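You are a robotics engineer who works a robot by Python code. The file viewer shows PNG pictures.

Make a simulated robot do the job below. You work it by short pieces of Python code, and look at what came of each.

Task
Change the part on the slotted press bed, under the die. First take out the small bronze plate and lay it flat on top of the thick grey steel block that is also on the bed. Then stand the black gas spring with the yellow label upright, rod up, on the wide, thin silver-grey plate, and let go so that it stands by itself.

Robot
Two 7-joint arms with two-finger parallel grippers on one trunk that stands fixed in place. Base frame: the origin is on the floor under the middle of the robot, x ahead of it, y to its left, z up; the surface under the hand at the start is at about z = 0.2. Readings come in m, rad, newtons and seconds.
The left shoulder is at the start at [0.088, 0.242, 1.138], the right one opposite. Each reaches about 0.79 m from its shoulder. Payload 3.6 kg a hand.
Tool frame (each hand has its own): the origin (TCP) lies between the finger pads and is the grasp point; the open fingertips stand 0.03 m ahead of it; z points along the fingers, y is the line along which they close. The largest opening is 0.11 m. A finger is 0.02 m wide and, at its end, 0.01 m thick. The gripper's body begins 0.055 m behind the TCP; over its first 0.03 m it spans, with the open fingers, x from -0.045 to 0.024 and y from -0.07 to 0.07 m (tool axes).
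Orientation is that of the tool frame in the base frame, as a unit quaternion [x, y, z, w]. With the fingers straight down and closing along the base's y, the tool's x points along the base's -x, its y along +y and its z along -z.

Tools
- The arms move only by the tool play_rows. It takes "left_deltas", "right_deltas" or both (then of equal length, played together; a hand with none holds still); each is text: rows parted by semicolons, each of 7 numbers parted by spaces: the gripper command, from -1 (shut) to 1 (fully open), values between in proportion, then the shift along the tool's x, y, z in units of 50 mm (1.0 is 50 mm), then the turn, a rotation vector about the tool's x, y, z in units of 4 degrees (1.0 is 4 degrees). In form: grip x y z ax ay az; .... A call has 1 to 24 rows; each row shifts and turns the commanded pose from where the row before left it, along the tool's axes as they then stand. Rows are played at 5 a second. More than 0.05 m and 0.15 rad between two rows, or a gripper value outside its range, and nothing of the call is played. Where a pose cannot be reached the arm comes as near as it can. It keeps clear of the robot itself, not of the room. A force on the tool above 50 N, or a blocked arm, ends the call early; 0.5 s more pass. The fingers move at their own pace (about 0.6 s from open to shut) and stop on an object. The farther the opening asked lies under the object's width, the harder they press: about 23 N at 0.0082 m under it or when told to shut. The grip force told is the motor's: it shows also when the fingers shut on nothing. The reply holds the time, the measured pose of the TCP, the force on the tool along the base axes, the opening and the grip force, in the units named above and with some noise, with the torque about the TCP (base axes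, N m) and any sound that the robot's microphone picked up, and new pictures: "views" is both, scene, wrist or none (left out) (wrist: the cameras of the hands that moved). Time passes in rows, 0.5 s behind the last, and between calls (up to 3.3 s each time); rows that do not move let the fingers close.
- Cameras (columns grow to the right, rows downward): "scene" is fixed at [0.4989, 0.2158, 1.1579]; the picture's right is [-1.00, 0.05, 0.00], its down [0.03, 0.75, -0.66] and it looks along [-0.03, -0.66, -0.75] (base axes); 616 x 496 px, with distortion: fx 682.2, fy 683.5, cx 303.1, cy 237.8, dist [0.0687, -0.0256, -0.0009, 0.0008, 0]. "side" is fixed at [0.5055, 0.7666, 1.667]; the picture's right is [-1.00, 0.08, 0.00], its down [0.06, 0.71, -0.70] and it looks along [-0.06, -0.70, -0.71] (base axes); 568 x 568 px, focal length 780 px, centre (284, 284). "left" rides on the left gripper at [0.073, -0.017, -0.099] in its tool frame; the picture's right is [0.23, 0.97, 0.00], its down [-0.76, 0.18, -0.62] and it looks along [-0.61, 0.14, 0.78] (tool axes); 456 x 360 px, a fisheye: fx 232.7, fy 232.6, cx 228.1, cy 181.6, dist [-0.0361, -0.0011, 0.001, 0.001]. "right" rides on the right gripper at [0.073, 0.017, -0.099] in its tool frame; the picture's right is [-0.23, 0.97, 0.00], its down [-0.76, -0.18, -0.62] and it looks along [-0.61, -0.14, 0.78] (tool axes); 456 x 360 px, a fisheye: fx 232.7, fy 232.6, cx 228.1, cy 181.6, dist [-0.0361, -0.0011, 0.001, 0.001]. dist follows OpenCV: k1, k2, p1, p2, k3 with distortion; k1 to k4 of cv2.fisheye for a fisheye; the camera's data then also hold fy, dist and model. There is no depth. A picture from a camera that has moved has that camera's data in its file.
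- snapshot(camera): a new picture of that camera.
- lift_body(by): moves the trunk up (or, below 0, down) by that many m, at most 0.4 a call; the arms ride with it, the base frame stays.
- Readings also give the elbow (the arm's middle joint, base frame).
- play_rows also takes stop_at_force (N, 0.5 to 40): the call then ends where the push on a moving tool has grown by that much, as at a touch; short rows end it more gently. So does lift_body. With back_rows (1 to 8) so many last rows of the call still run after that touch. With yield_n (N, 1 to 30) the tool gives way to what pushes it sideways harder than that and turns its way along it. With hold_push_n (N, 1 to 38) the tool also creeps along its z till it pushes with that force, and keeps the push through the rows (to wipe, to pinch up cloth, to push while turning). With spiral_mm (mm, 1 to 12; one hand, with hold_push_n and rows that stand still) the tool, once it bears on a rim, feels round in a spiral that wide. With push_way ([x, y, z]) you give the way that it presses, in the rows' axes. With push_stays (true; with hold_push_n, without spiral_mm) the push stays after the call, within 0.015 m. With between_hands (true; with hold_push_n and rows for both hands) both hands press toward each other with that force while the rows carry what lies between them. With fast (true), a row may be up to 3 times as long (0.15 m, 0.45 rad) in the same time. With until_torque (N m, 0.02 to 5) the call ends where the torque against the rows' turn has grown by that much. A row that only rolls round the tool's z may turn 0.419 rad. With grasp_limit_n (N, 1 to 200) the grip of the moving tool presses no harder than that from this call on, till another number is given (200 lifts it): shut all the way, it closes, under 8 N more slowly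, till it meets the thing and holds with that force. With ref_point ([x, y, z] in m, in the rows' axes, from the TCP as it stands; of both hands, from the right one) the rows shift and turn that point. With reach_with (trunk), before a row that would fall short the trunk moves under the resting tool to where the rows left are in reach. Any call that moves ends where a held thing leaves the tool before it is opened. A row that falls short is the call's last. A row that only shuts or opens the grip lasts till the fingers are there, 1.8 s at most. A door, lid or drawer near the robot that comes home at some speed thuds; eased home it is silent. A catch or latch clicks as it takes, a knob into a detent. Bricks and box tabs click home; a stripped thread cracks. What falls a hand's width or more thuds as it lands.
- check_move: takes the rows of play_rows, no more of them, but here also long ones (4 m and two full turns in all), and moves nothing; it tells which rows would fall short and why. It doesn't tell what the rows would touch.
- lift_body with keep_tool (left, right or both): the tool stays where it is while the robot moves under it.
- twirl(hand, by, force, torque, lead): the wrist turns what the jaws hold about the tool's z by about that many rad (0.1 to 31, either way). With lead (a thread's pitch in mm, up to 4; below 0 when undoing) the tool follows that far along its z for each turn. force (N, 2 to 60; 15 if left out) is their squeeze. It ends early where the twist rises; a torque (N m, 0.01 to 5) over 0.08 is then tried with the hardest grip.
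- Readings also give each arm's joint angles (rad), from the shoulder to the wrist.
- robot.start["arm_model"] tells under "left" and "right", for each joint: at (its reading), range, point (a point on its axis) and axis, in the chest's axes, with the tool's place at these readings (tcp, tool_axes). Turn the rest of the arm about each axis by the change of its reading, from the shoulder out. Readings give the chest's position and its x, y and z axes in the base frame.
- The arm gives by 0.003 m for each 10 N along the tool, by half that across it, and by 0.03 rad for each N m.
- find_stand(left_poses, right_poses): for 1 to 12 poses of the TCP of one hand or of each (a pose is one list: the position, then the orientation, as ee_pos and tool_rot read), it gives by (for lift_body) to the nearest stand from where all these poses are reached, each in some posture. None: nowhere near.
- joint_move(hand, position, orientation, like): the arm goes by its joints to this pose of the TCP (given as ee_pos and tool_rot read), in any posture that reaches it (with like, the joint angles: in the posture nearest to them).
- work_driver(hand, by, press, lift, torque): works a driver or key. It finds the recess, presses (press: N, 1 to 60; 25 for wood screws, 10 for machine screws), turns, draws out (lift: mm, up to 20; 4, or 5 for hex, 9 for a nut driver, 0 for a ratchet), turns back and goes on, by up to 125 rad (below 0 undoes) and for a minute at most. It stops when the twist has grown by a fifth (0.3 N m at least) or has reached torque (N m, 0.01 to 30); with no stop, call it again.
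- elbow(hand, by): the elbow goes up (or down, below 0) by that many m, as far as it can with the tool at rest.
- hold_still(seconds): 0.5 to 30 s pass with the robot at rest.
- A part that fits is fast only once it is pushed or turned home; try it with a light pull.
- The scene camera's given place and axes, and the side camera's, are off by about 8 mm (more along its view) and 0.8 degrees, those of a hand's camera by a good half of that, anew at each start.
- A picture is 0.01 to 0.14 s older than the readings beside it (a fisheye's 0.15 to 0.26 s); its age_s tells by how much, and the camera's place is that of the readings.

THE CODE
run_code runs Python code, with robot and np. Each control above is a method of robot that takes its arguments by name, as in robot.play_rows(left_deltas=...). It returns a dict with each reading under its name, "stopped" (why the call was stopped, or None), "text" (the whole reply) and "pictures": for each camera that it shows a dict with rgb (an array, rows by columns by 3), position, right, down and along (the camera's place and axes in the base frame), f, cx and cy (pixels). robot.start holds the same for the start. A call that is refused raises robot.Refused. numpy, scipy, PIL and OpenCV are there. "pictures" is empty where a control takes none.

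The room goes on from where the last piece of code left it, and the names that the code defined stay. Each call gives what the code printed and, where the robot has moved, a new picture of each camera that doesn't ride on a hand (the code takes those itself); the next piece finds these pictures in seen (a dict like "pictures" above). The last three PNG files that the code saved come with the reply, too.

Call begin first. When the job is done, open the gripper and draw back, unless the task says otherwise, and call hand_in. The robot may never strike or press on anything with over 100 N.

Request:
begin()

```text
The code runs in /workdir/runs/start0.
time: 0.0
left_ee_pos: [0.3494, -0.0064, 0.6052]
left_tool_rot: [0.0, 1.0, -0.001, 0.0]
left_contact_force: [0.1, 0.2, -0.2]
left_torque: [0.04, 0.02, 0.01]
left_gripper_width: 0.1101
left_gripper_force: 0.1
left_joint angles: [0.335, -0.051, -0.831, 1.407, 0.668, -1.871, 1.424]
left_elbow: [0.1534, 0.204, 0.8324]
right_ee_pos: [0.2491, -0.3273, 0.6061]
right_tool_rot: [-0.001, 1.0, 0.0, -0.001]
right_contact_force: [-0.5, -0.4, -0.2]
right_torque: [0.01, 0.01, -0.03]
right_gripper_width: 0.1099
right_gripper_force: 0.1
right_joint angles: [-0.131, 0.92, -0.567, 1.944, 0.918, -1.347, 1.087]
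right_elbow: [0.0463, -0.4803, 0.9389]
trunk travel left (down, up): [-0.255, 0.508]
chest position: [0.0697, 0.0004, 1.1427]
chest axes: [[0.9815, 0.0002, -0.1913], [-0.0002, 1.0, 0.0002], [0.1913, -0.0001, 0.9815]]
at 0 s; pictures: scene, side
```

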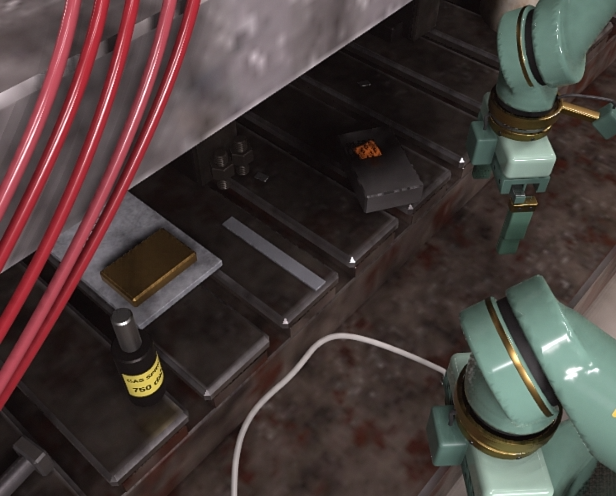

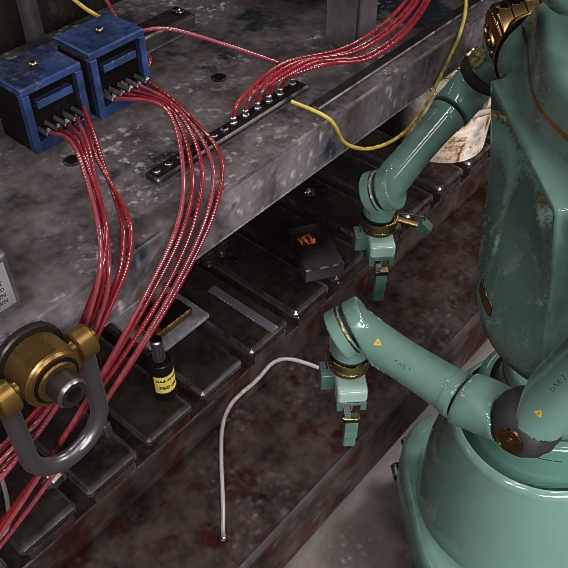

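```python
import numpy as np, cv2
from PIL import Image
print(robot.start.keys())
for k,v in robot.start.items():
    if k not in('pictures','text','arm_model'): print(k,v)
print(robot.start['arm_model'])
P={}
for c in ['scene','side','left','right']:
    r=robot.snapshot(camera=c)
    P[c]=r['pictures'][c]
    print(c,{k:v for k,v in P[c].items() if k!='rgb'})
def save(p,name,s=2,crop=None,gamma=1.0):
    im=p['rgb'] if isinstance(p,dict) else p
    if crop: im=im[crop[1]:crop[3],crop[0]:crop[2]]
    im=(255*(im/255.)**gamma).astype(np.uint8)
    im=cv2.resize(im,None,fx=s,fy=s,interpolation=cv2.INTER_CUBIC)
    Image.fromarray(im).save(name)
save(P['scene'],'a.png',2,gamma=0.6)
save(P['side'],'b.png',2,gamma=0.6)
save(np.hstack([P['left']['rgb'],P['right']['rgb']]),'c.png',2,gamma=0.6)
```

```text
dict_keys(['stopped', 'text', 'time', 'left_ee_pos', 'left_tool_rot', 'left_contact_force', 'left_torque', 'left_gripper_width', 'left_gripper_force', 'left_joint angles', 'left_elbow', 'right_ee_pos', 'right_tool_rot', 'right_contact_force', 'right_torque', 'right_gripper_width', 'right_gripper_force', 'right_joint angles', 'right_elbow', 'trunk travel left (down, up)', 'chest position', 'chest axes', 'pictures', 'arm_model'])
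stopped None
time 0.0
left_ee_pos [0.3494, -0.0064, 0.6052]
left_tool_rot [0.0, 1.0, -0.001, 0.0]
left_contact_force [0.1, 0.2, -0.2]
left_torque [0.04, 0.02, 0.01]
left_gripper_width 0.1101
left_gripper_force 0.1
left_joint angles [0.335, -0.051, -0.831, 1.407, 0.668, -1.871, 1.424]
left_elbow [0.1534, 0.204, 0.8324]
right_ee_pos [0.2491, -0.3273, 0.6061]
right_tool_rot [-0.001, 1.0, 0.0, -0.001]
right_contact_force [-0.5, -0.4, -0.2]
right_torque [0.01, 0.01, -0.03]
right_gripper_width 0.1099
right_gripper_force 0.1
right_joint angles [-0.131, 0.92, -0.567, 1.944, 0.918, -1.347, 1.087]
right_elbow [0.0463, -0.4803, 0.9389]
trunk travel left (down, up) [-0.255, 0.508]
chest position [0.0697, 0.0004, 1.1427]
chest axes [[0.9815, 0.0002, -0.1913], [-0.0002, 1.0, 0.0002], [0.1913, -0.0001, 0.9815]]
{'left': {'at': [0.33598, -0.05114, -0.83147, 1.40761, 0.66794, -1.87082, 1.42436], 'range': [[-1.15192, 2.96706], [-0.40143, 2.56563], [-2.56563, 2.56563], [0.03491, 2.51327], [-2.86234, 2.86234], [-2.86234, 2.86234], [-3.00197, 3.00197]], 'point': [[0.0195, 0.1739, 0.0002], [0.0196, 0.2419, 0.0002], [0.0504, 0.2371, -0.0881], [0.1406, 0.2044, -0.2865], [0.2087, 0.1386, -0.3055], [0.3397, -0.0056, -0.2856], [0.3502, -0.0057, -0.3396]], 'axis': [[0.0, -1.0, 0.0002], [0.944, 0.0, 0.33], [-0.3295, 0.0512, 0.9427], [-0.7089, -0.673, -0.2112], [-0.6689, 0.7364, -0.1014], [-0.9365, -0.1264, 0.3271], [-0.1913, 0.0003, 0.9815]], 'slides': [False, False, False, False, False, False, False], 'tcp': [0.3761, -0.0057, -0.4721], 'tool_axes': [[-0.9815, -0.0003, -0.1913], [-0.0002, 1.0, -0.0003], [0.1913, -0.0003, -0.9815]]}, 'right': {'at': [-0.13055, 0.91909, -0.56653, 1.94342, 0.91769, -1.34705, 1.08804], 'range': [[-1.15192, 2.96706], [-0.40143, 2.56563], [-2.56563, 2.56563], [0.03491, 2.51327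], [-2.86234, 2.86234], [-2.86234, 2.86234], [-3.00197, 3.00197]], 'point': [[0.0195, -0.1735, 0.0002], [0.0195, -0.2415, 0.0002], [0.0122, -0.3159, -0.056], [0.0177, -0.4801, -0.2029], [0.0936, -0.4436, -0.2504], [0.2417, -0.3276, -0.3047], [0.2522, -0.3276, -0.3587]], 'axis': [[0.0, -1.0, 0.0002], [-0.9915, 0.0001, 0.1299], [-0.0788, -0.7952, -0.6012], [0.6193, -0.5116, 0.5955], [0.7562, 0.5926, -0.2773], [0.8493, -0.4006, -0.3439], [0.1912, -0.0005, -0.9815]], 'slides': [False, False, False, False, False, False, False], 'tcp': [0.278, -0.3277, -0.4912], 'tool_axes': [[-0.9815, -0.002, -0.1912], [-0.0019, 1.0, -0.0009], [0.1912, -0.0005, -0.9815]]}}
scene {'position': array([0.4989, 0.2158, 1.1579]), 'right': array([-0.999 ,  0.0457,  0.    ]), 'down': array([ 0.0342,  0.7484, -0.6623]), 'along': array([-0.0302, -0.6616, -0.7492]), 'f': 682.2, 'cx': 303.1, 'cy': 237.8, 'fy': 683.5, 'dist': array([ 0.0687, -0.0256, -0.0009,  0.0008,  0.    ]), 'model': 'radial', 'age_s': 0.114}
side {'position': array([0.5055, 0.7666, 1.667 ]), 'right': array([-0.9968,  0.08  ,  0.    ]), 'down': array([ 0.0567,  0.7072, -0.7047]), 'along': array([-0.0564, -0.7025, -0.7095]), 'f': 780.3, 'cx': 284.0, 'cy': 284.0, 'age_s': 0.078}
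left {'position': array([ 0.2743, -0.0219,  0.7042]), 'right': array([-0.2271,  0.9738, -0.0019]), 'down': array([0.7612, 0.1786, 0.6235]), 'along': array([ 0.6075,  0.1401, -0.7819]), 'f': 232.7, 'cx': 228.1, 'cy': 181.6, 'fy': 232.6, 'dist': array([-0.0361, -0.0011,  0.001 ,  0.001 ]), 'model': 'fisheye', 'age_s': 0.175}
right {'position': array([ 0.1749, -0.3106,  0.7054]), 'right': array([2.244e-01, 9.745e-01, 8.000e-04]), 'down': array([ 0.7624, -0.176 ,  0.6228]), 'along': array([ 0.607 , -0.1392, -0.7824]), 'f': 232.7, 'cx': 228.1, 'cy': 181.6, 'fy': 232.6, 'dist': array([-0.0361, -0.0011,  0.001 ,  0.001 ]), 'model': 'fisheye', 'age_s': 0.233}
at 0 s; pictures: a.png, b.png, c.png
```

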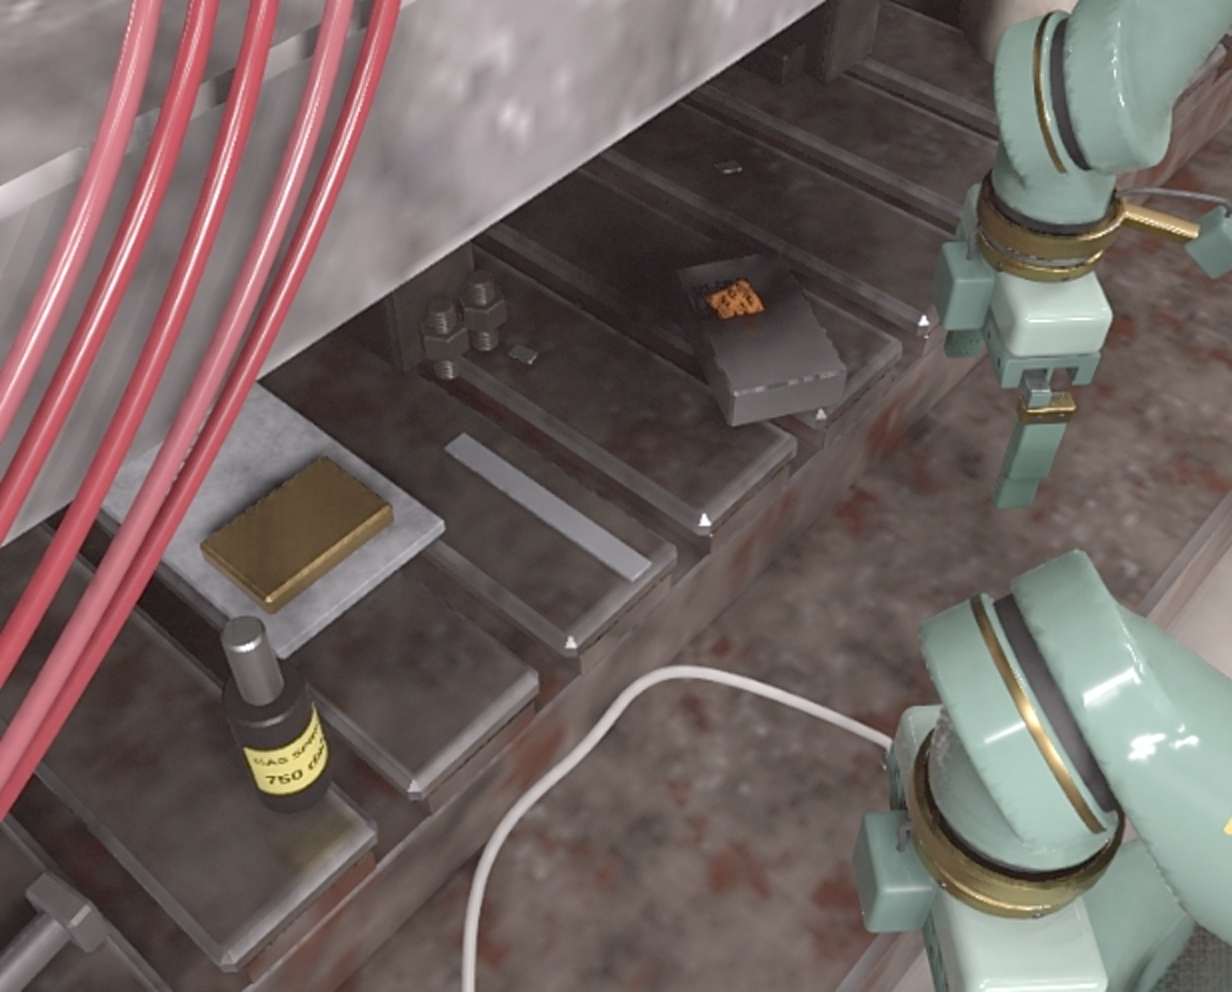

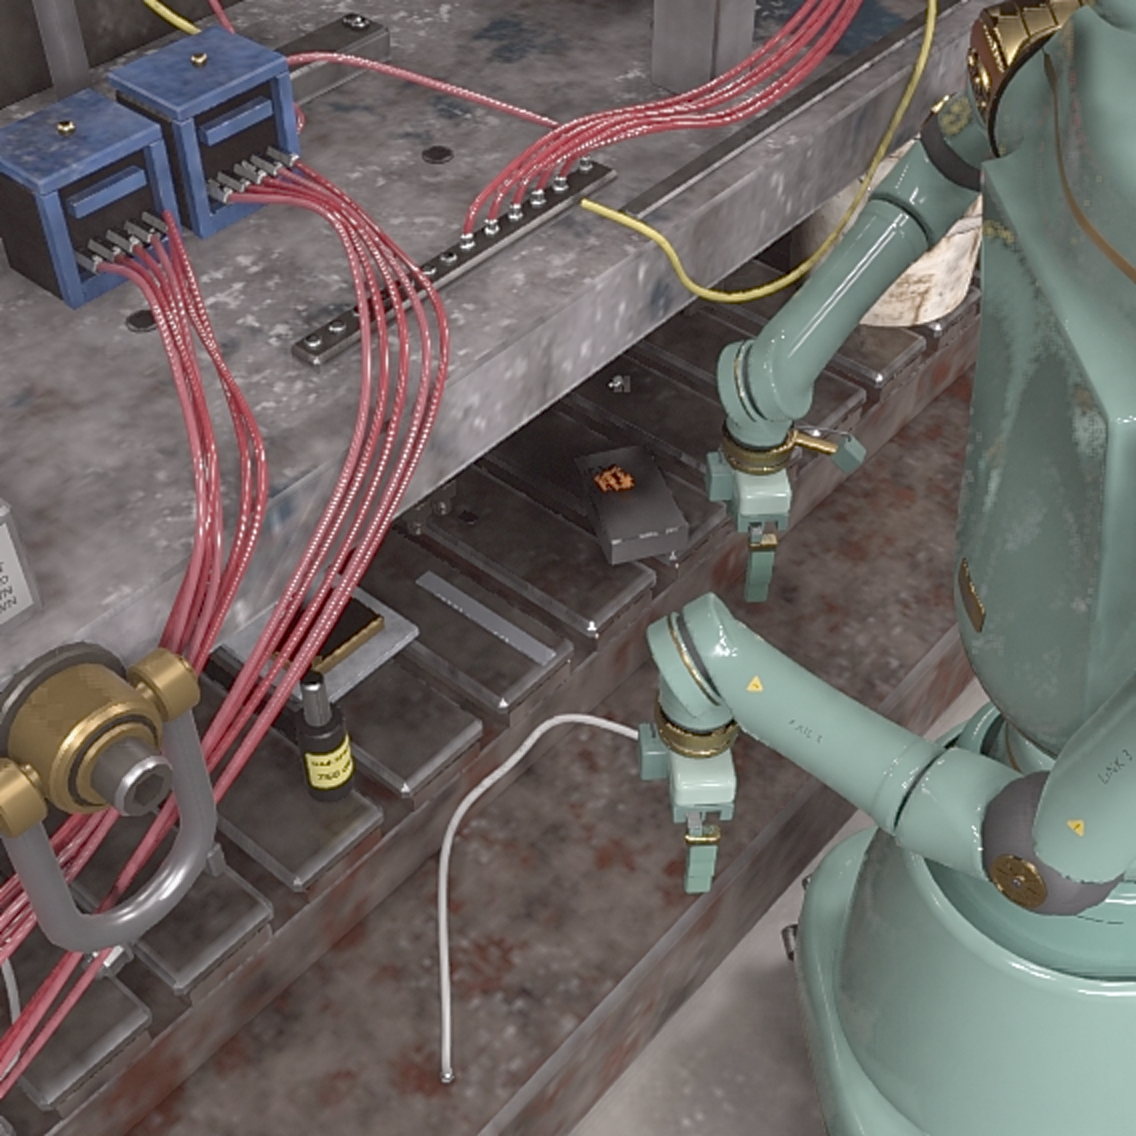

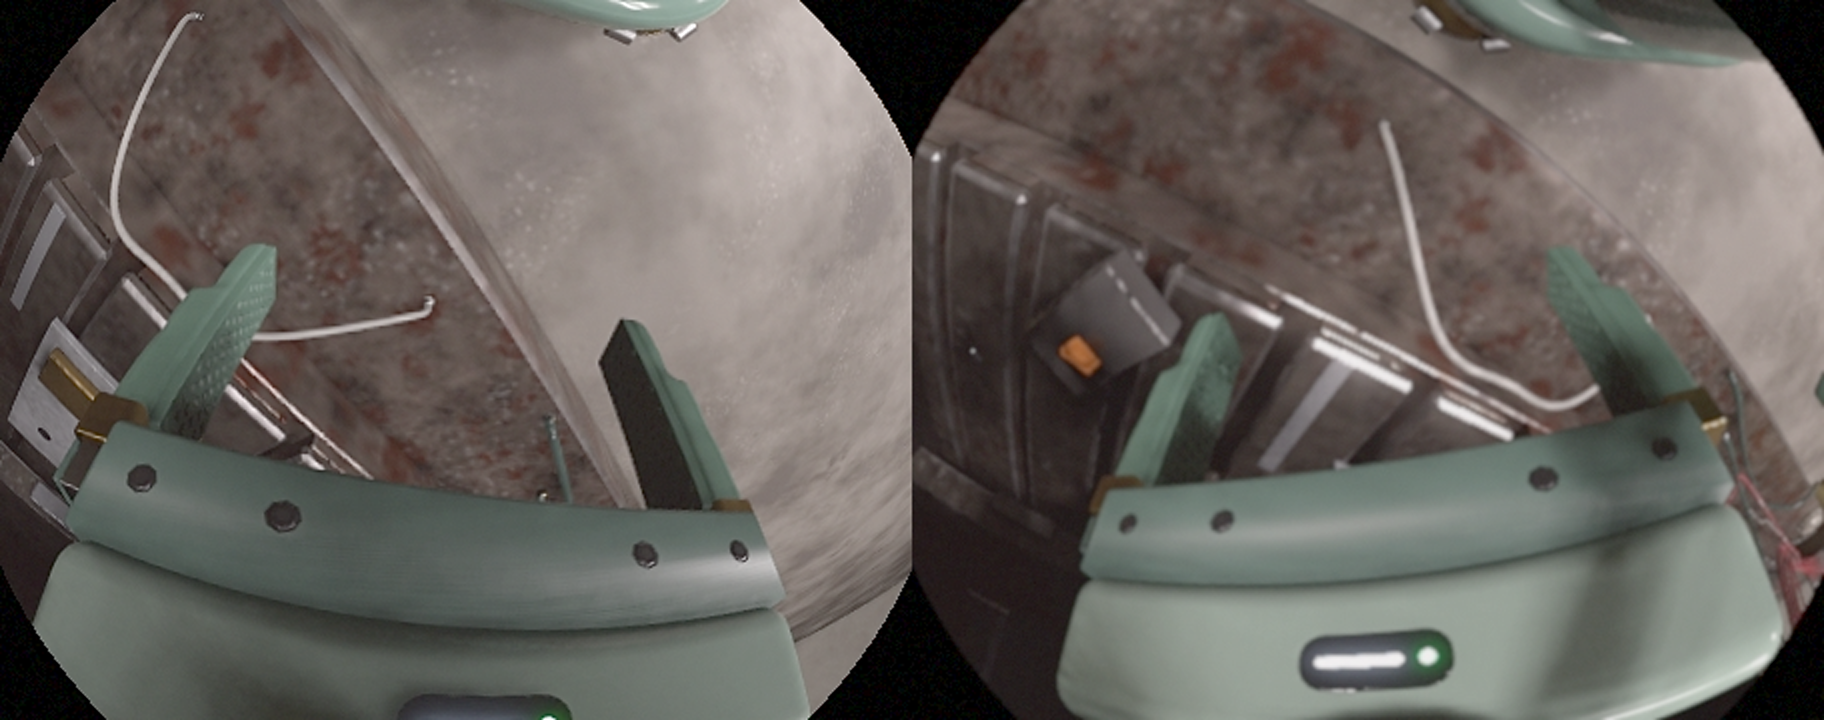

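```python
from scipy.spatial.transform import Rotation as Rot
def ray(p,u,v):
    fx=p['f']; fy=p.get('fy',fx)
    K=np.array([[fx,0,p['cx']],[0,fy,p['cy']],[0,0,1.]])
    pt=np.array([[[u,v]]],float)
    m=p.get('model')
    if m=='fisheye':
        xd=(u-p['cx'])/fx; yd=(v-p['cy'])/fy
        td=np.hypot(xd,yd); th=td; k=p['dist']
        for i in range(20):
            th=td/(1+k[0]*th**2+k[1]*th**4+k[2]*th**6+k[3]*th**8)
        s=np.sin(th)/max(td,1e-9)
        d=np.array([xd*s,yd*s,np.cos(th)])
    elif m=='radial':
        x,y=cv2.undistortPoints(pt,K,np.array(p['dist']))[0,0]; d=np.array([x,y,1])
    else:
        d=np.array([(u-p['cx'])/fx,(v-p['cy'])/fy,1])
    w=d[0]*np.array(p['right'])+d[1]*np.array(p['down'])+d[2]*np.array(p['along'])
    return np.array(p['position']),w/np.linalg.norm(w)
def proj(p,X):
    X=np.array(X,float)-p['position']
    c=np.array([X@p['right'],X@p['down'],X@p['along']])
    fx=p['f']; fy=p.get('fy',fx); m=p.get('model')
    if m=='fisheye':
        r=np.hypot(c[0],c[1]); th=np.arctan2(r,c[2]); k=p['dist']
        td=th*(1+k[0]*th**2+k[1]*th**4+k[2]*th**6+k[3]*th**8)
        x,y=c[0]/max(r,1e-9)*td,c[1]/max(r,1e-9)*td
    else:
        x,y=c[0]/c[2],c[1]/c[2]
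        if m=='radial':
            k1,k2,p1,p2,k3=p['dist']; r2=x*x+y*y; q=1+k1*r2+k2*r2*r2+k3*r2**3
            x,y=x*q+2*p1*x*y+p2*(r2+2*x*x), y*q+p1*(r2+2*y*y)+2*p2*x*y
    return np.array([p['cx']+fx*x,p['cy']+fy*y])
def tri(obs):
    A=np.zeros((3,3));b=np.zeros(3);R=[]
    for p,u,v in obs:
        o,d=ray(p,u,v); M=np.eye(3)-np.outer(d,d); A+=M;b+=M@o;R.append((o,d))
    X=np.linalg.solve(A,b)
    return X.round(4),[round(float(np.linalg.norm(np.cross(X-o,d))),4) for o,d in R]
def onz(p,u,v,z):
    o,d=ray(p,u,v); return (o+d*(z-o[2])/d[2]).round(4)
S,D,L,R=P['scene'],P['side'],P['left'],P['right']
print('orange',tri([(S,368,149.5),(D,307,239),(R,(1080-912)/2,356/2)]))
print('block near-left top',tri([(S,366.5,196),(D,305,270),(R,(1181-912)/2,325/2)]))
print('block near-right top',tri([(S,422.5,186),(D,344,263),(R,(1122-912)/2,250/2)]))
print('strip',tri([(S,321,286),(D,274,329),(R,(1345-912)/2,366/2),(L,57/2,207/2)]))
print('strip2',tri([(S,227,221),(D,211,289),(R,(1268-912)/2,467/2),(L,17/2,305/2)]))
print('silver corner',tri([(S,222,262),(D,209,314),(L,57/2,319/2)]))
print('bronze corner',tri([(S,195.5,252),(D,191,308),(L,55/2,348/2)]))
print('rod top',tri([(S,121.5,316),(D,156.5,341)]))
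```

```text
orange (array([ 0.3436, -0.6443,  0.3951]), [0.0082, 0.0076, 0.0027])
block near-left top (array([ 0.3548, -0.5353,  0.3867]), [0.0135, 0.0067, 0.0165])
block near-right top (array([ 0.2643, -0.5466,  0.395 ]), [0.0135, 0.007, 0.0126])
strip (array([ 0.4381, -0.3942,  0.3614]), [0.0069, 0.0063, 0.0016, 0.0083])
strip2 (array([ 0.5784, -0.5308,  0.358 ]), [0.0081, 0.0054, 0.0037, 0.006])
silver corner (array([ 0.5847, -0.4453,  0.3616]), [0.0067, 0.0056, 0.0021])
bronze corner (array([ 0.6243, -0.4572,  0.3721]), [0.0062, 0.0053, 0.0016])
rod top (array([ 0.6715, -0.215 ,  0.5477]), [0.0048, 0.0048])
at 0 s; pictures: none, as the robot has not moved
```

```python
z=0.355
for n,u,v in [('bed1',115,481),('bed2',207,394),('bed3',285,321),('bed4',352,260),('bed5',462,160),('silv a',222,266),('silv b',141,330),('silv c',129,192),('spring base',147,390),('bolt',223,185),('bolt2',242,172),('post',203,186),('post',236,150),('blk',366,212),('blk',421,203),('post2',416,40)]:
    print(n,onz(S,u,v,z))
for n,u,v in [('bed1',149,441),('bed2',203,394),('bed3',251,351),('bed4',296,313),('bed5',439,189),('spring base',166,390)]:
    print(n,onz(D,u,v,z))
for n,u,v in [('br a',163,228),('br b',195.5,252),('br c',135,299),('br d',101,273)]:
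    print(n,onz(S,u,v,0.38))
def plane(p,a,b):
    o,d1=ray(p,*a);o,d2=ray(p,*b);n=np.cross(d1,d2);n/=np.linalg.norm(n);return n,n@o
n1,c1=plane(S,(130,190),(411,0)); n2,c2=plane(D,(190,266),(380,130))
print(n1,c1,n2,c2,np.cross(n1,n2))
for zz in [0.5,0.6,0.7,0.8,0.9]:
    print(zz,onz(S,130,190,zz),onz(S,411,0,zz),onz(D,190,266,zz),onz(D,380,130,zz))
save(S,'a.png',4,crop=(40,150,300,420),gamma=0.6)
save(S,'b.png',4,crop=(280,80,480,280),gamma=0.6)
save(D,'c.png',3,crop=(0,120,400,480),gamma=0.6)
```

```text
bed1 [ 0.7068 -0.1199  0.355 ]
bed2 [ 0.604  -0.2282  0.355 ]
bed3 [ 0.4993 -0.3375  0.355 ]
bed4 [ 0.394  -0.4447  0.355 ]
bed5 [ 0.1827 -0.6603  0.355 ]
silv a [ 0.5918 -0.442   0.355 ]
silv b [ 0.7008 -0.332   0.355 ]
silv c [ 0.7511 -0.6077  0.355 ]
spring base [ 0.6824 -0.2379  0.355 ]
bolt [ 0.5959 -0.6177  0.355 ]
bolt2 [ 0.5644 -0.6481  0.355 ]
post [ 0.6293 -0.6167  0.355 ]
post [ 0.5757 -0.7052  0.355 ]
blk [ 0.362  -0.5443  0.355 ]
blk [ 0.2699 -0.5603  0.355 ]
post2 [ 0.206  -1.0319  0.355 ]
bed1 [ 0.7019 -0.1181  0.355 ]
bed2 [ 0.5948 -0.2247  0.355 ]
bed3 [ 0.4895 -0.3327  0.355 ]
bed4 [ 0.3813 -0.4371  0.355 ]
bed5 [-0.0442 -0.8588  0.355 ]
spring base [ 0.6718 -0.2412  0.355 ]
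br a [ 0.6819 -0.501   0.38  ]
br b [ 0.6293 -0.4503  0.38  ]
br c [ 0.7088 -0.3674  0.38  ]
br d [ 0.7631 -0.4166  0.38  ]
[-0.5241597   0.50554257 -0.68533446] -0.9459559576499069 [-0.5369268   0.55700654 -0.63360344] -0.900632225540679 [ 0.06142226  0.03586505 -0.02052102]
0.5 [ 0.7046 -0.4628  0.5   ] [ 0.2486 -0.9356  0.5   ] [ 0.6105 -0.4597  0.5   ] [ 0.1163 -0.936   0.5   ]
0.6 [ 0.6734 -0.3596  0.6   ] [ 0.2867 -0.7606  0.6   ] [ 0.6015 -0.3546  0.6   ] [ 0.1497 -0.7901  0.6   ]
0.7 [ 0.6421 -0.2565  0.7   ] [ 0.3247 -0.5856  0.7   ] [ 0.5925 -0.2495  0.7   ] [ 0.183  -0.6442  0.7   ]
0.8 [ 0.6108 -0.1533  0.8   ] [ 0.3627 -0.4106  0.8   ] [ 0.5835 -0.1444  0.8   ] [ 0.2164 -0.4983  0.8   ]
0.9 [ 0.5795 -0.0502  0.9   ] [ 0.4008 -0.2355  0.9   ] [ 0.5745 -0.0394  0.9   ] [ 0.2497 -0.3524  0.9   ]
at 0 s; pictures: a.png, b.png, c.png
```

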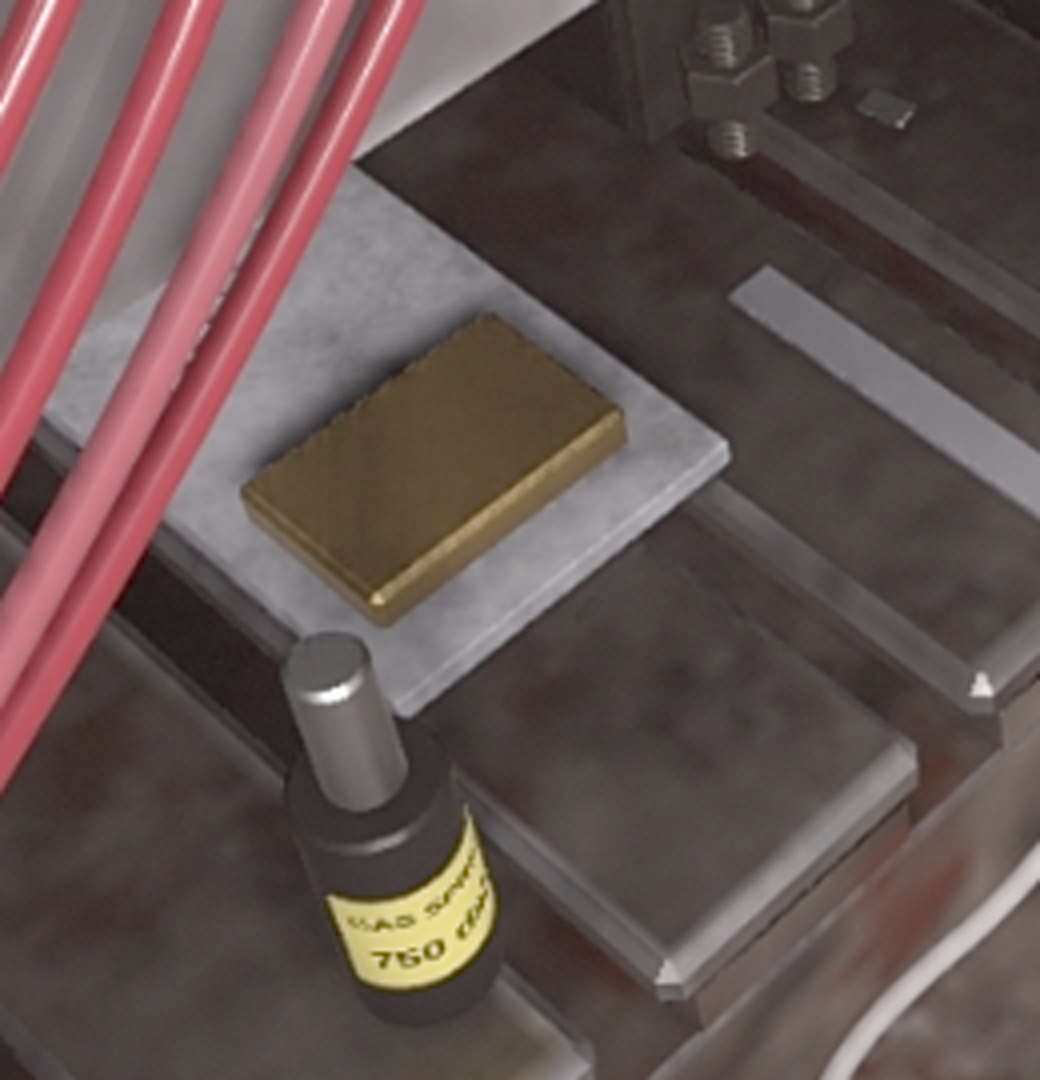

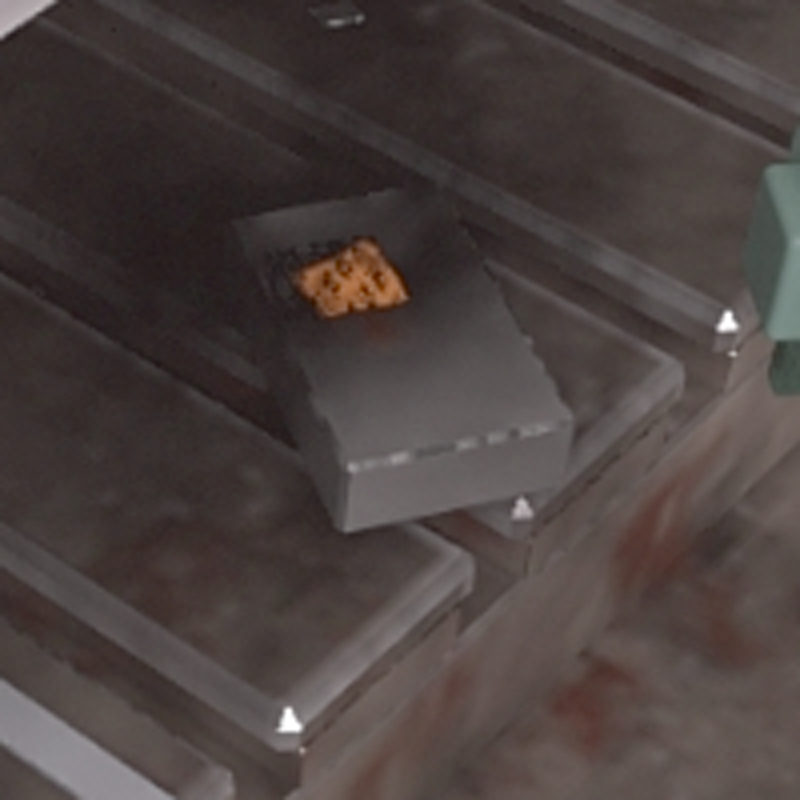

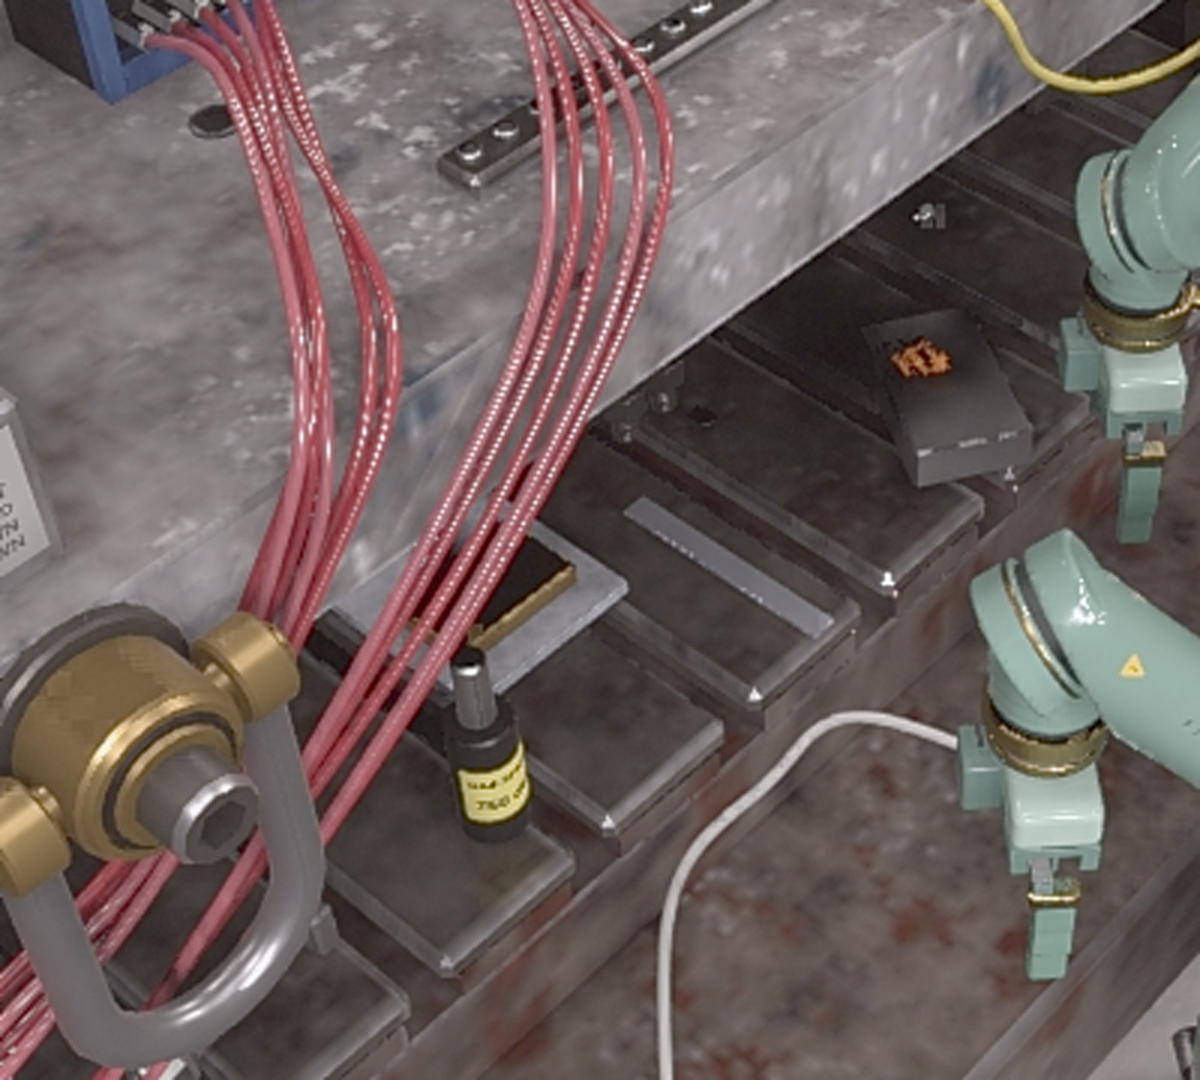

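```python
ang=np.radians(45.8)
eu=np.array([np.cos(ang),np.sin(ang),0]); en=np.array([np.sin(ang),-np.cos(ang),0]); ez=np.array([0,0,1.])
def B(u,n,z): return u*eu+n*en+z*ez
def toB(X): X=np.array(X); return np.array([X@eu,X@en,X[2]]).round(4)
ST=dict(robot.start); GR={'left':1.0,'right':1.0}
def upd(r):
    for k,v in r.items():
        if k not in('pictures',): ST[k]=v
    return r
def pose(h): return np.array(ST[h+'_ee_pos'],float),Rot.from_quat(ST[h+'_tool_rot'])
def frame(zd,xhint):
    zd=np.array(zd,float);zd/=np.linalg.norm(zd); x=np.array(xhint,float); x=x-zd*(x@zd); x/=np.linalg.norm(x)
    return Rot.from_matrix(np.column_stack([x,np.cross(zd,x),zd]))
def mkrows(p0,R0,p1,R1,g,step=0.025,astep=0.09,nmin=1):
    rv=(R0.inv()*R1).as_rotvec()
    n=int(max(nmin,np.ceil(np.linalg.norm(p1-p0)/step),np.ceil(np.linalg.norm(rv)/astep)))
    rows=[]
    for i in range(n):
        Ri=R0*Rot.from_rotvec(rv*i/n)
        d=Ri.inv().apply((p1-p0)/n)/0.05
        a=rv/n/np.radians(4)
        rows.append([g,*d,*a])
    return rows
def txt(rows): return '; '.join(' '.join('%.5f'%x for x in r) for r in rows)
def show(h):
    p,Rr=pose(h)
    print(h,'pos',p,'B',toB(p),'z',toB(Rr.apply([0,0,1])),'x',toB(Rr.apply([1,0,0])),'F',ST[h+'_contact_force'],'T',ST[h+'_torque'],'w',ST[h+'_gripper_width'],'gf',ST[h+'_gripper_force'],'elbowB',toB(ST[h+'_elbow']),'q',ST[h+'_joint angles'],'stopped',ST['stopped'])
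def check(h,wps):
    p,Rr=pose(h); rows=[]
    for p1,R1 in wps:
        rows+=mkrows(p,Rr,np.array(p1),R1,GR[h],step=0.1,astep=0.4); p,Rr=np.array(p1),R1
    r=robot.check_move(**{h+'_deltas':txt(rows)}); print(r['text']); return r
def go(h,p1,R1=None,step=0.025,astep=0.09,verbose=True,**kw):
    p,Rr=pose(h)
    if R1 is None: R1=Rr
    rows=mkrows(p,Rr,np.array(p1,float),R1,GR[h],step,astep)
    for i in range(0,len(rows),24):
        r=upd(robot.play_rows(**{h+'_deltas':txt(rows[i:i+24])},**kw))
        if r['stopped']: print('STOP',r['text']); break
    if verbose:
        show(h); p,Rr=pose(h); print('err',(p-p1).round(4),round(float((Rr.inv()*R1).magnitude()),4))
    return r
def snap(c): return robot.snapshot(camera=c)['pictures'][c]
def tilt(el,az=0):
    a=np.radians(az); d=np.cos(a)*en+np.sin(a)*eu; e=np.radians(el)
    return d*np.cos(e)-ez*np.sin(e), d
zd,d=tilt(35,-10)
R1=frame(zd,-ez)
check('left',[(B(0.25,0.40,0.55),R1)])
for u,v in [(335,335)]:
    print(toB(tri([(S,335,335),(D,280,358),(L,60,115)])[0]))
```

```text
every row is in reach
[0.1046 0.5024 0.4017]
at 0 s; pictures: scene, side
```

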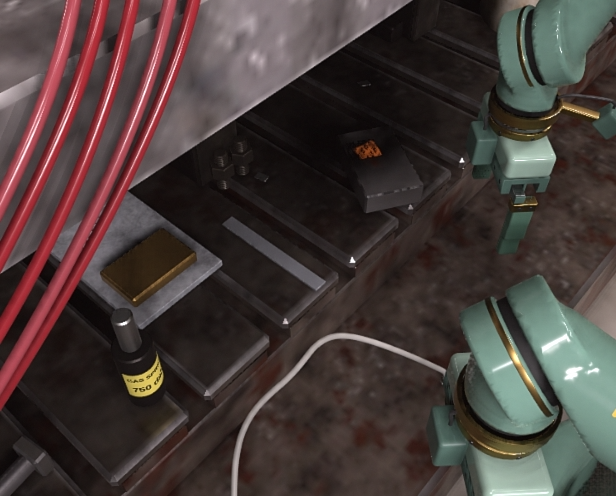

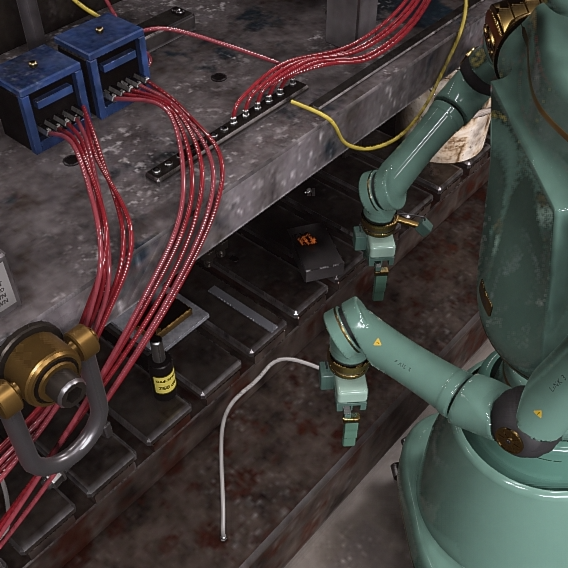

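```python
go('left',B(0.25,0.38,0.60),R1)
L1=snap('left'); print(L1['position'],toB(L1['position']))
save(L1['rgb'][::-1,::-1],'a.png',3,gamma=0.6)
```

```text
left pos [ 0.4452 -0.084   0.6017] B [0.2502 0.3777 0.6017] z [-0.1443  0.8036 -0.5774] x [ 0.1024 -0.5682 -0.8165] F [-0.1, -0.3, 0.7] T [0.0, -0.05, -0.01] w 0.1101 gf 0.2 elbowB [ 0.3398 -0.0198  0.8569] q [0.613, 0.134, -1.314, 1.11, 0.056, -0.25, 0.618] stopped None
err [-0.0015  0.0017  0.0017] 0.0057
[0.3604 0.006  0.599 ] [0.2556 0.2542 0.599 ]
at 3 s; pictures: scene, side, a.png
```

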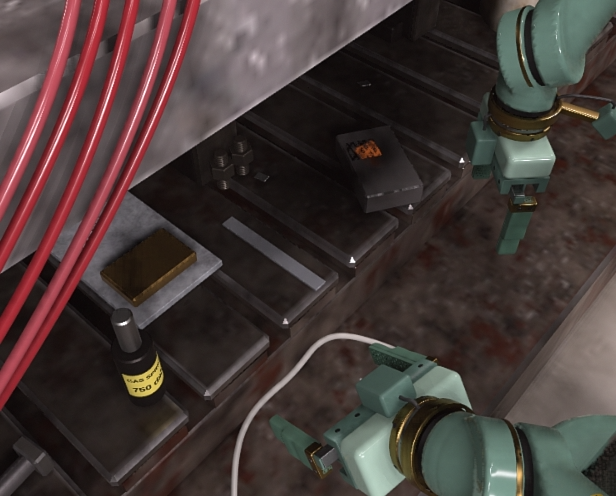

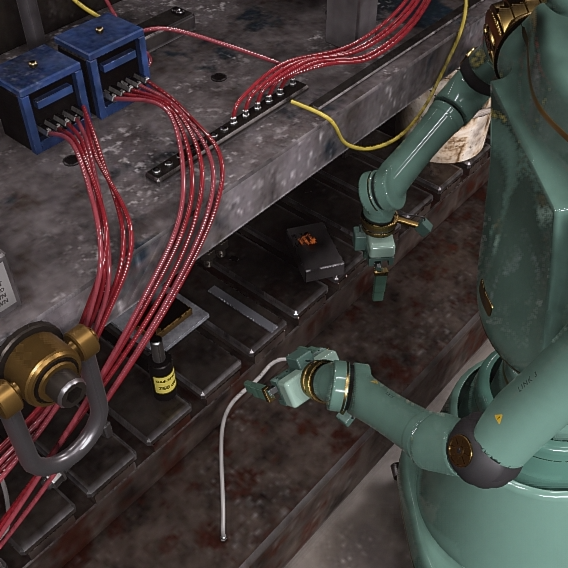

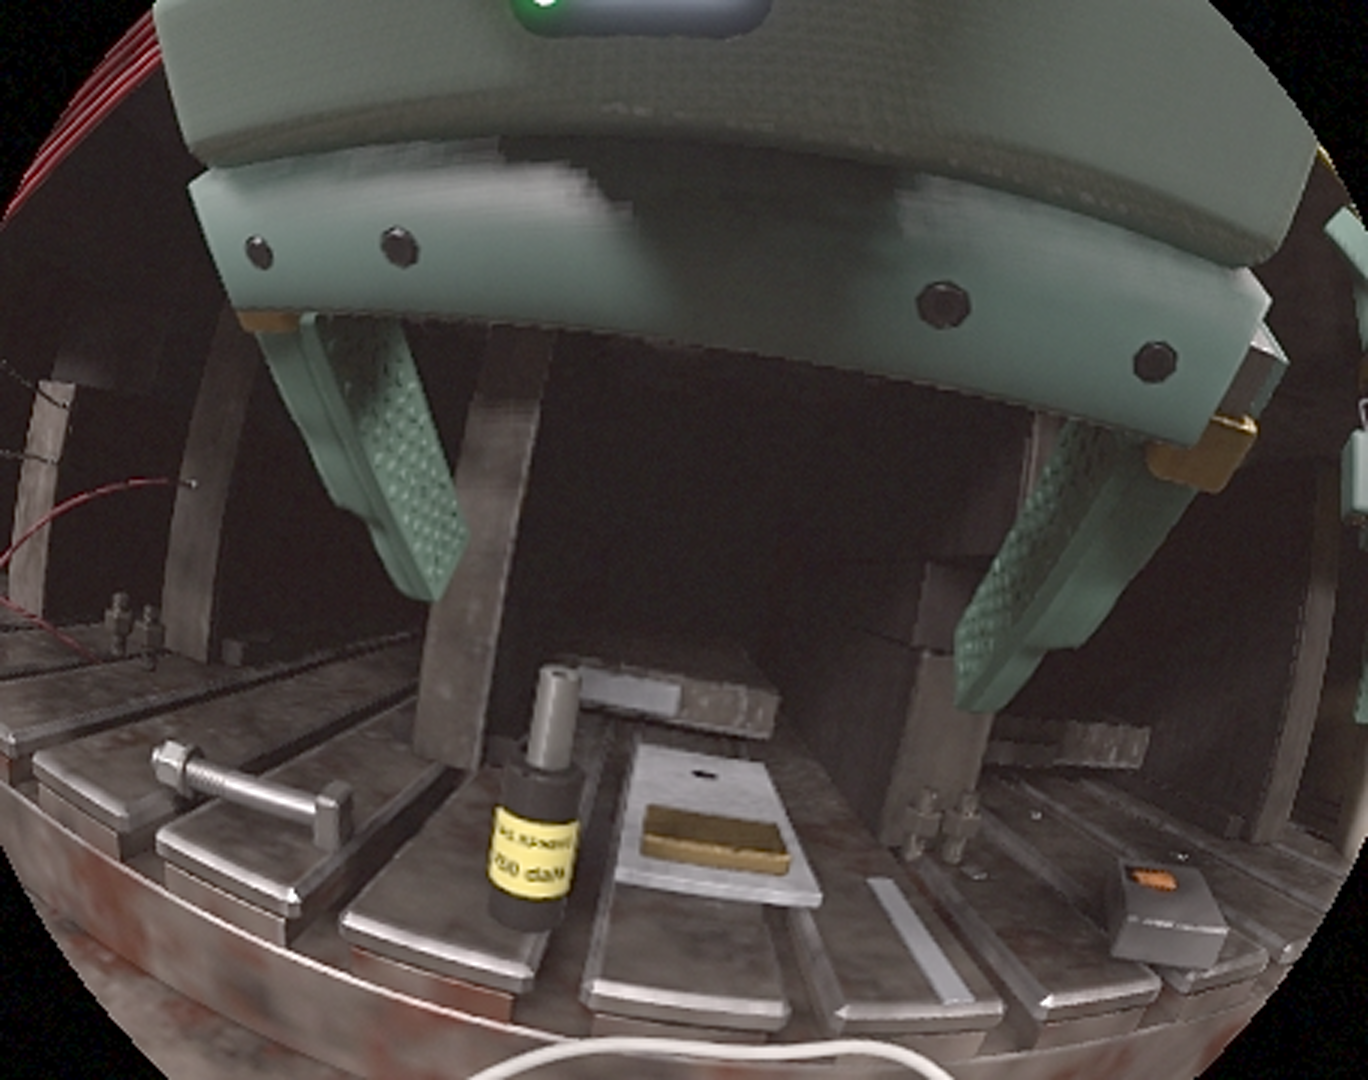

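```python
def fl(X,Y,s=3): return (455.5-(X+.5)/s,359.5-(Y+.5)/s)
def T(name,obs):
    X,e=tri(obs); print(name,X,'B',toB(X),e); return X
T('rod top',[(S,121.5,316),(D,156.5,341),(L1,*fl(559,672))])
T('silver near right',[(S,222,262),(D,209,314),(L1,*fl(821,895))])
T('silver near left',[(S,141,327),(L1,*fl(616,870))])
T('bronze near right',[(S,195.5,252),(D,191,308),(L1,*fl(789,856))])
T('bronze near left',[(S,134.5,300),(L1,*fl(644,836))])
T('bronze far left',[(S,101,273),(L1,*fl(647,805))])
T('bronze far right',[(S,162,228),(L1,*fl(776,820))])
T('blk nl',[(S,366.5,196),(D,305,270),(L1,*fl(1126,919))])
T('blk nr',[(S,422.5,186),(D,344,263),(L1,*fl(1228,928))])
T('blk fl',[(S,336,135),(D,287,229),(L1,*fl(1122,861))])
T('blk fr',[(S,388,126),(D,322,223),(L1,*fl(1200,869))])
zd,d=tilt(0,-10)
R2=frame(zd,-ez)
check('left',[(B(0.25,0.38,0.65),R2)])
```

```text
rod top [ 0.676  -0.2377  0.5224] B [0.3009 0.6503 0.5224] [0.0064, 0.0057, 0.005]
silver near right [ 0.5827 -0.441   0.3679] B [0.0901 0.7252 0.3679] [0.0081, 0.0043, 0.0055]
silver near left [ 0.6975 -0.3368  0.3627] B [0.2448 0.7349 0.3627] [0.0049, 0.0049]
bronze near right [ 0.6213 -0.4461  0.3861] B [0.1133 0.7564 0.3861] [0.007, 0.0041, 0.005]
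bronze near left [ 0.706  -0.3687  0.3833] B [0.2279 0.7632 0.3833] [0.0053, 0.0053]
bronze far left [ 0.7595 -0.422   0.3818] B [0.227  0.8387 0.3818] [0.0067, 0.0067]
bronze far right [ 0.6773 -0.5017  0.3866] B [0.1125 0.8353 0.3866] [0.0072, 0.0072]
blk nl [ 0.3547 -0.5485  0.3855] B [-0.1459  0.6367  0.3855] [0.0081, 0.0051, 0.0039]
blk nr [ 0.2629 -0.5578  0.3933] B [-0.2166  0.5774  0.3933] [0.01, 0.0069, 0.0039]
blk fl [ 0.3853 -0.6999  0.3852] B [-0.2331  0.7642  0.3852] [0.0146, 0.0061, 0.0099]
blk fr [ 0.2967 -0.7071  0.3933] B [-0.3001  0.7057  0.3933] [0.0127, 0.0062, 0.0079]
every row is in reach
at 3 s; pictures: scene, side
```

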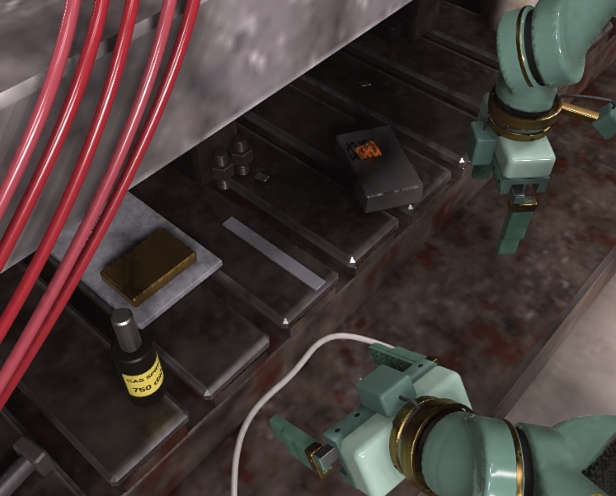

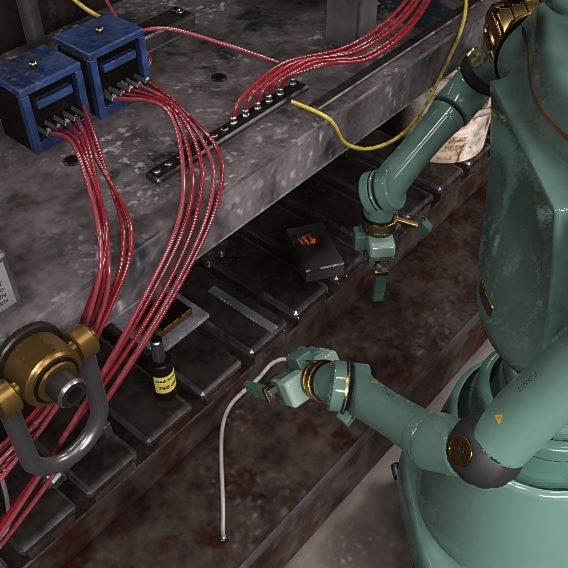

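```python
go('left',B(0.25,0.38,0.65),R2)
L2=snap('left'); print(L2['position'],toB(L2['position']))
save(L2['rgb'][::-1,::-1],'a.png',3,gamma=0.5)
```

```text
left pos [ 0.4469 -0.085   0.6488] B [0.2506 0.3796 0.6488] z [-0.1702  0.9854  0.005 ] x [ 0.0017  0.0054 -1.    ] F [0.0, -0.8, 0.1] T [0.02, 0.02, 0.0] w 0.1101 gf 0.0 elbowB [ 0.2731 -0.025   0.8368] q [0.398, -0.024, -0.85, 0.789, -0.36, 0.761, 0.068] stopped None
err [ 0.0002  0.0007 -0.0012] 0.0066
[ 0.3759 -0.0161  0.5739] [0.2505 0.2807 0.5739]
at 5 s; pictures: scene, side, a.png
```

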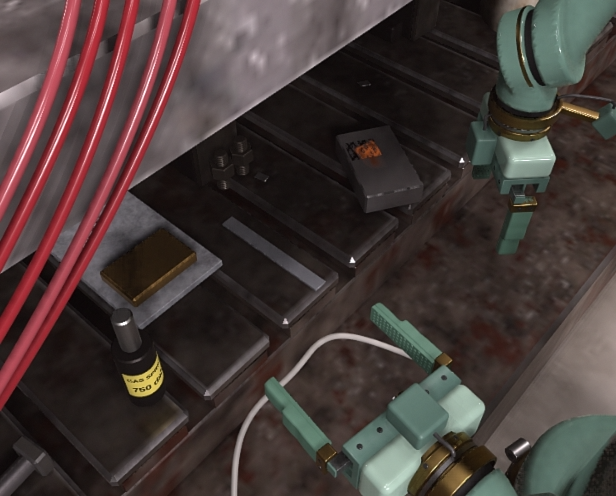

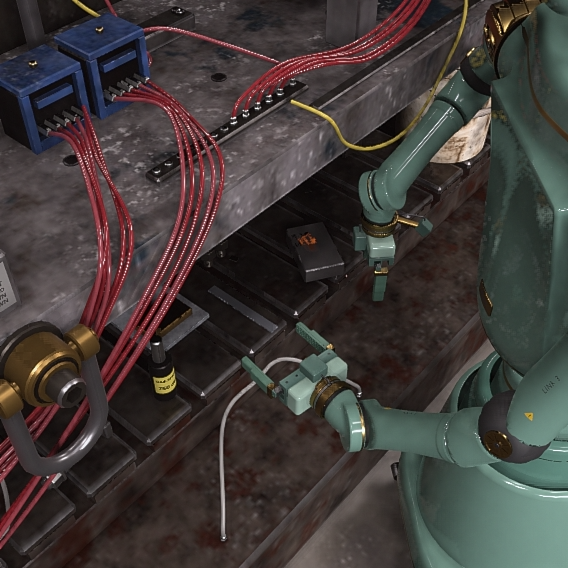

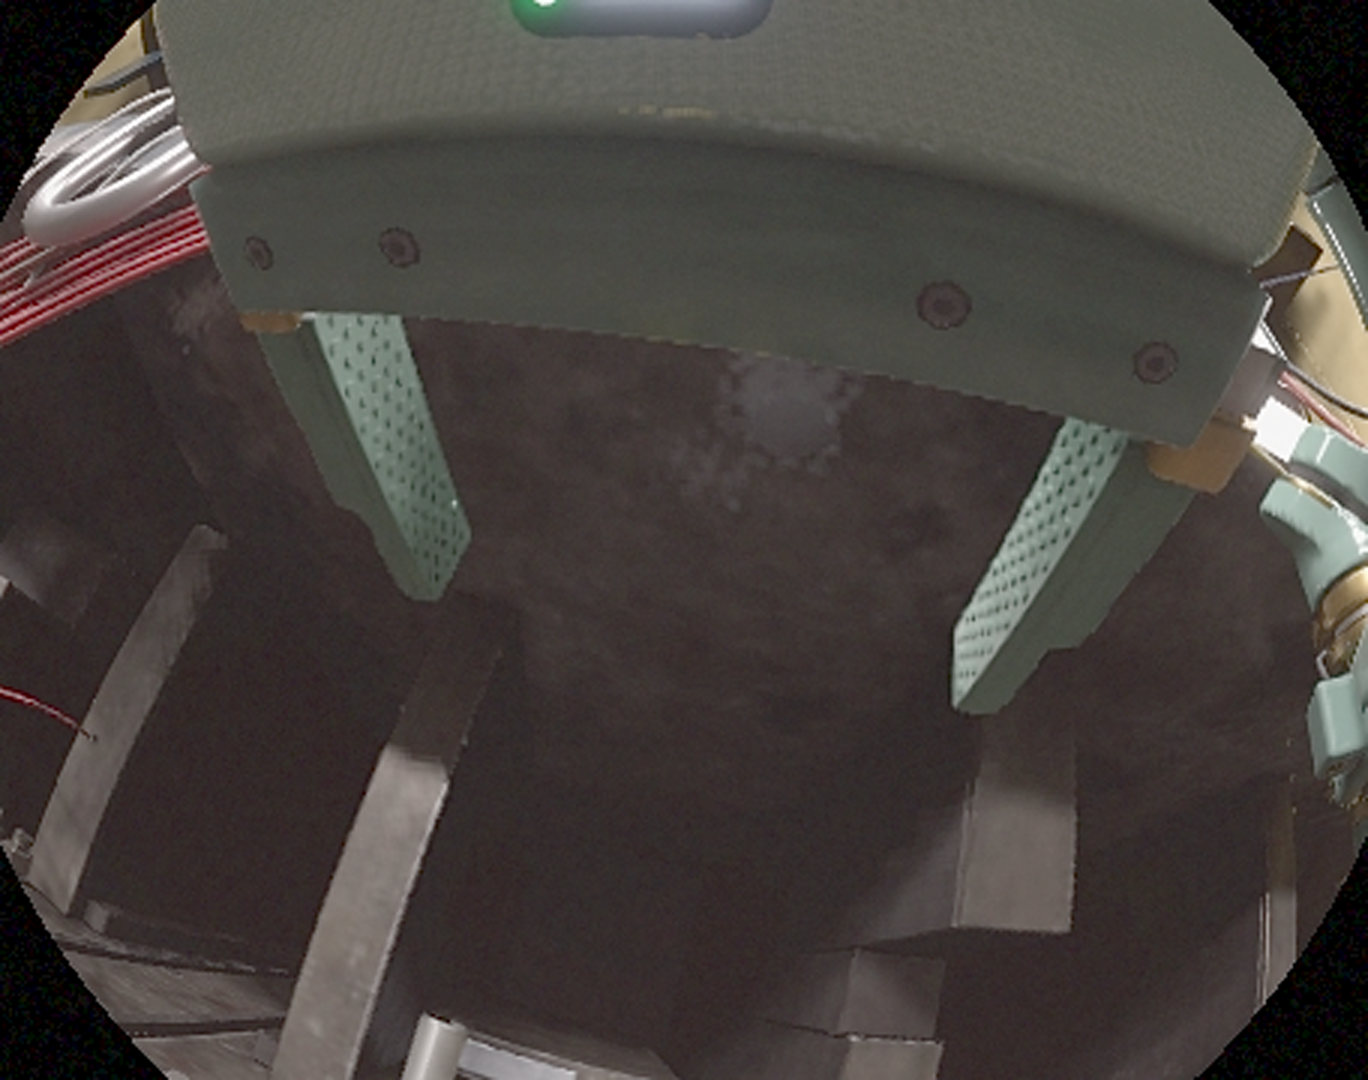

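```python
zd,d=tilt(-27,-10)
R3=frame(zd,-ez)
r=check('left',[(B(0.25,0.37,0.72),R3)])
if 'every row' in r['text']:
    go('left',B(0.25,0.37,0.72),R3)
    L3=snap('left'); print(L3['position'],toB(L3['position']))
    save(L3['rgb'][::-1,::-1],'a.png',3,gamma=0.6)
```

```text
every row is in reach
left pos [ 0.4388 -0.0802  0.7212] B [0.2484 0.3705 0.7212] z [-0.1469  0.8801  0.4516] x [-0.0804  0.4444 -0.8922] F [1.0, -0.4, 0.1] T [0.0, -0.02, 0.0] w 0.1101 gf 0.1 elbowB [0.2654 0.0094 0.8471] q [0.464, -0.117, -0.841, 0.571, -0.443, 1.433, -0.239] stopped None
err [-0.0007 -0.0015  0.0012] 0.0088
[ 0.3931 -0.0447  0.61  ] [0.242 0.313 0.61 ]
at 7 s; pictures: scene, side, a.png
```

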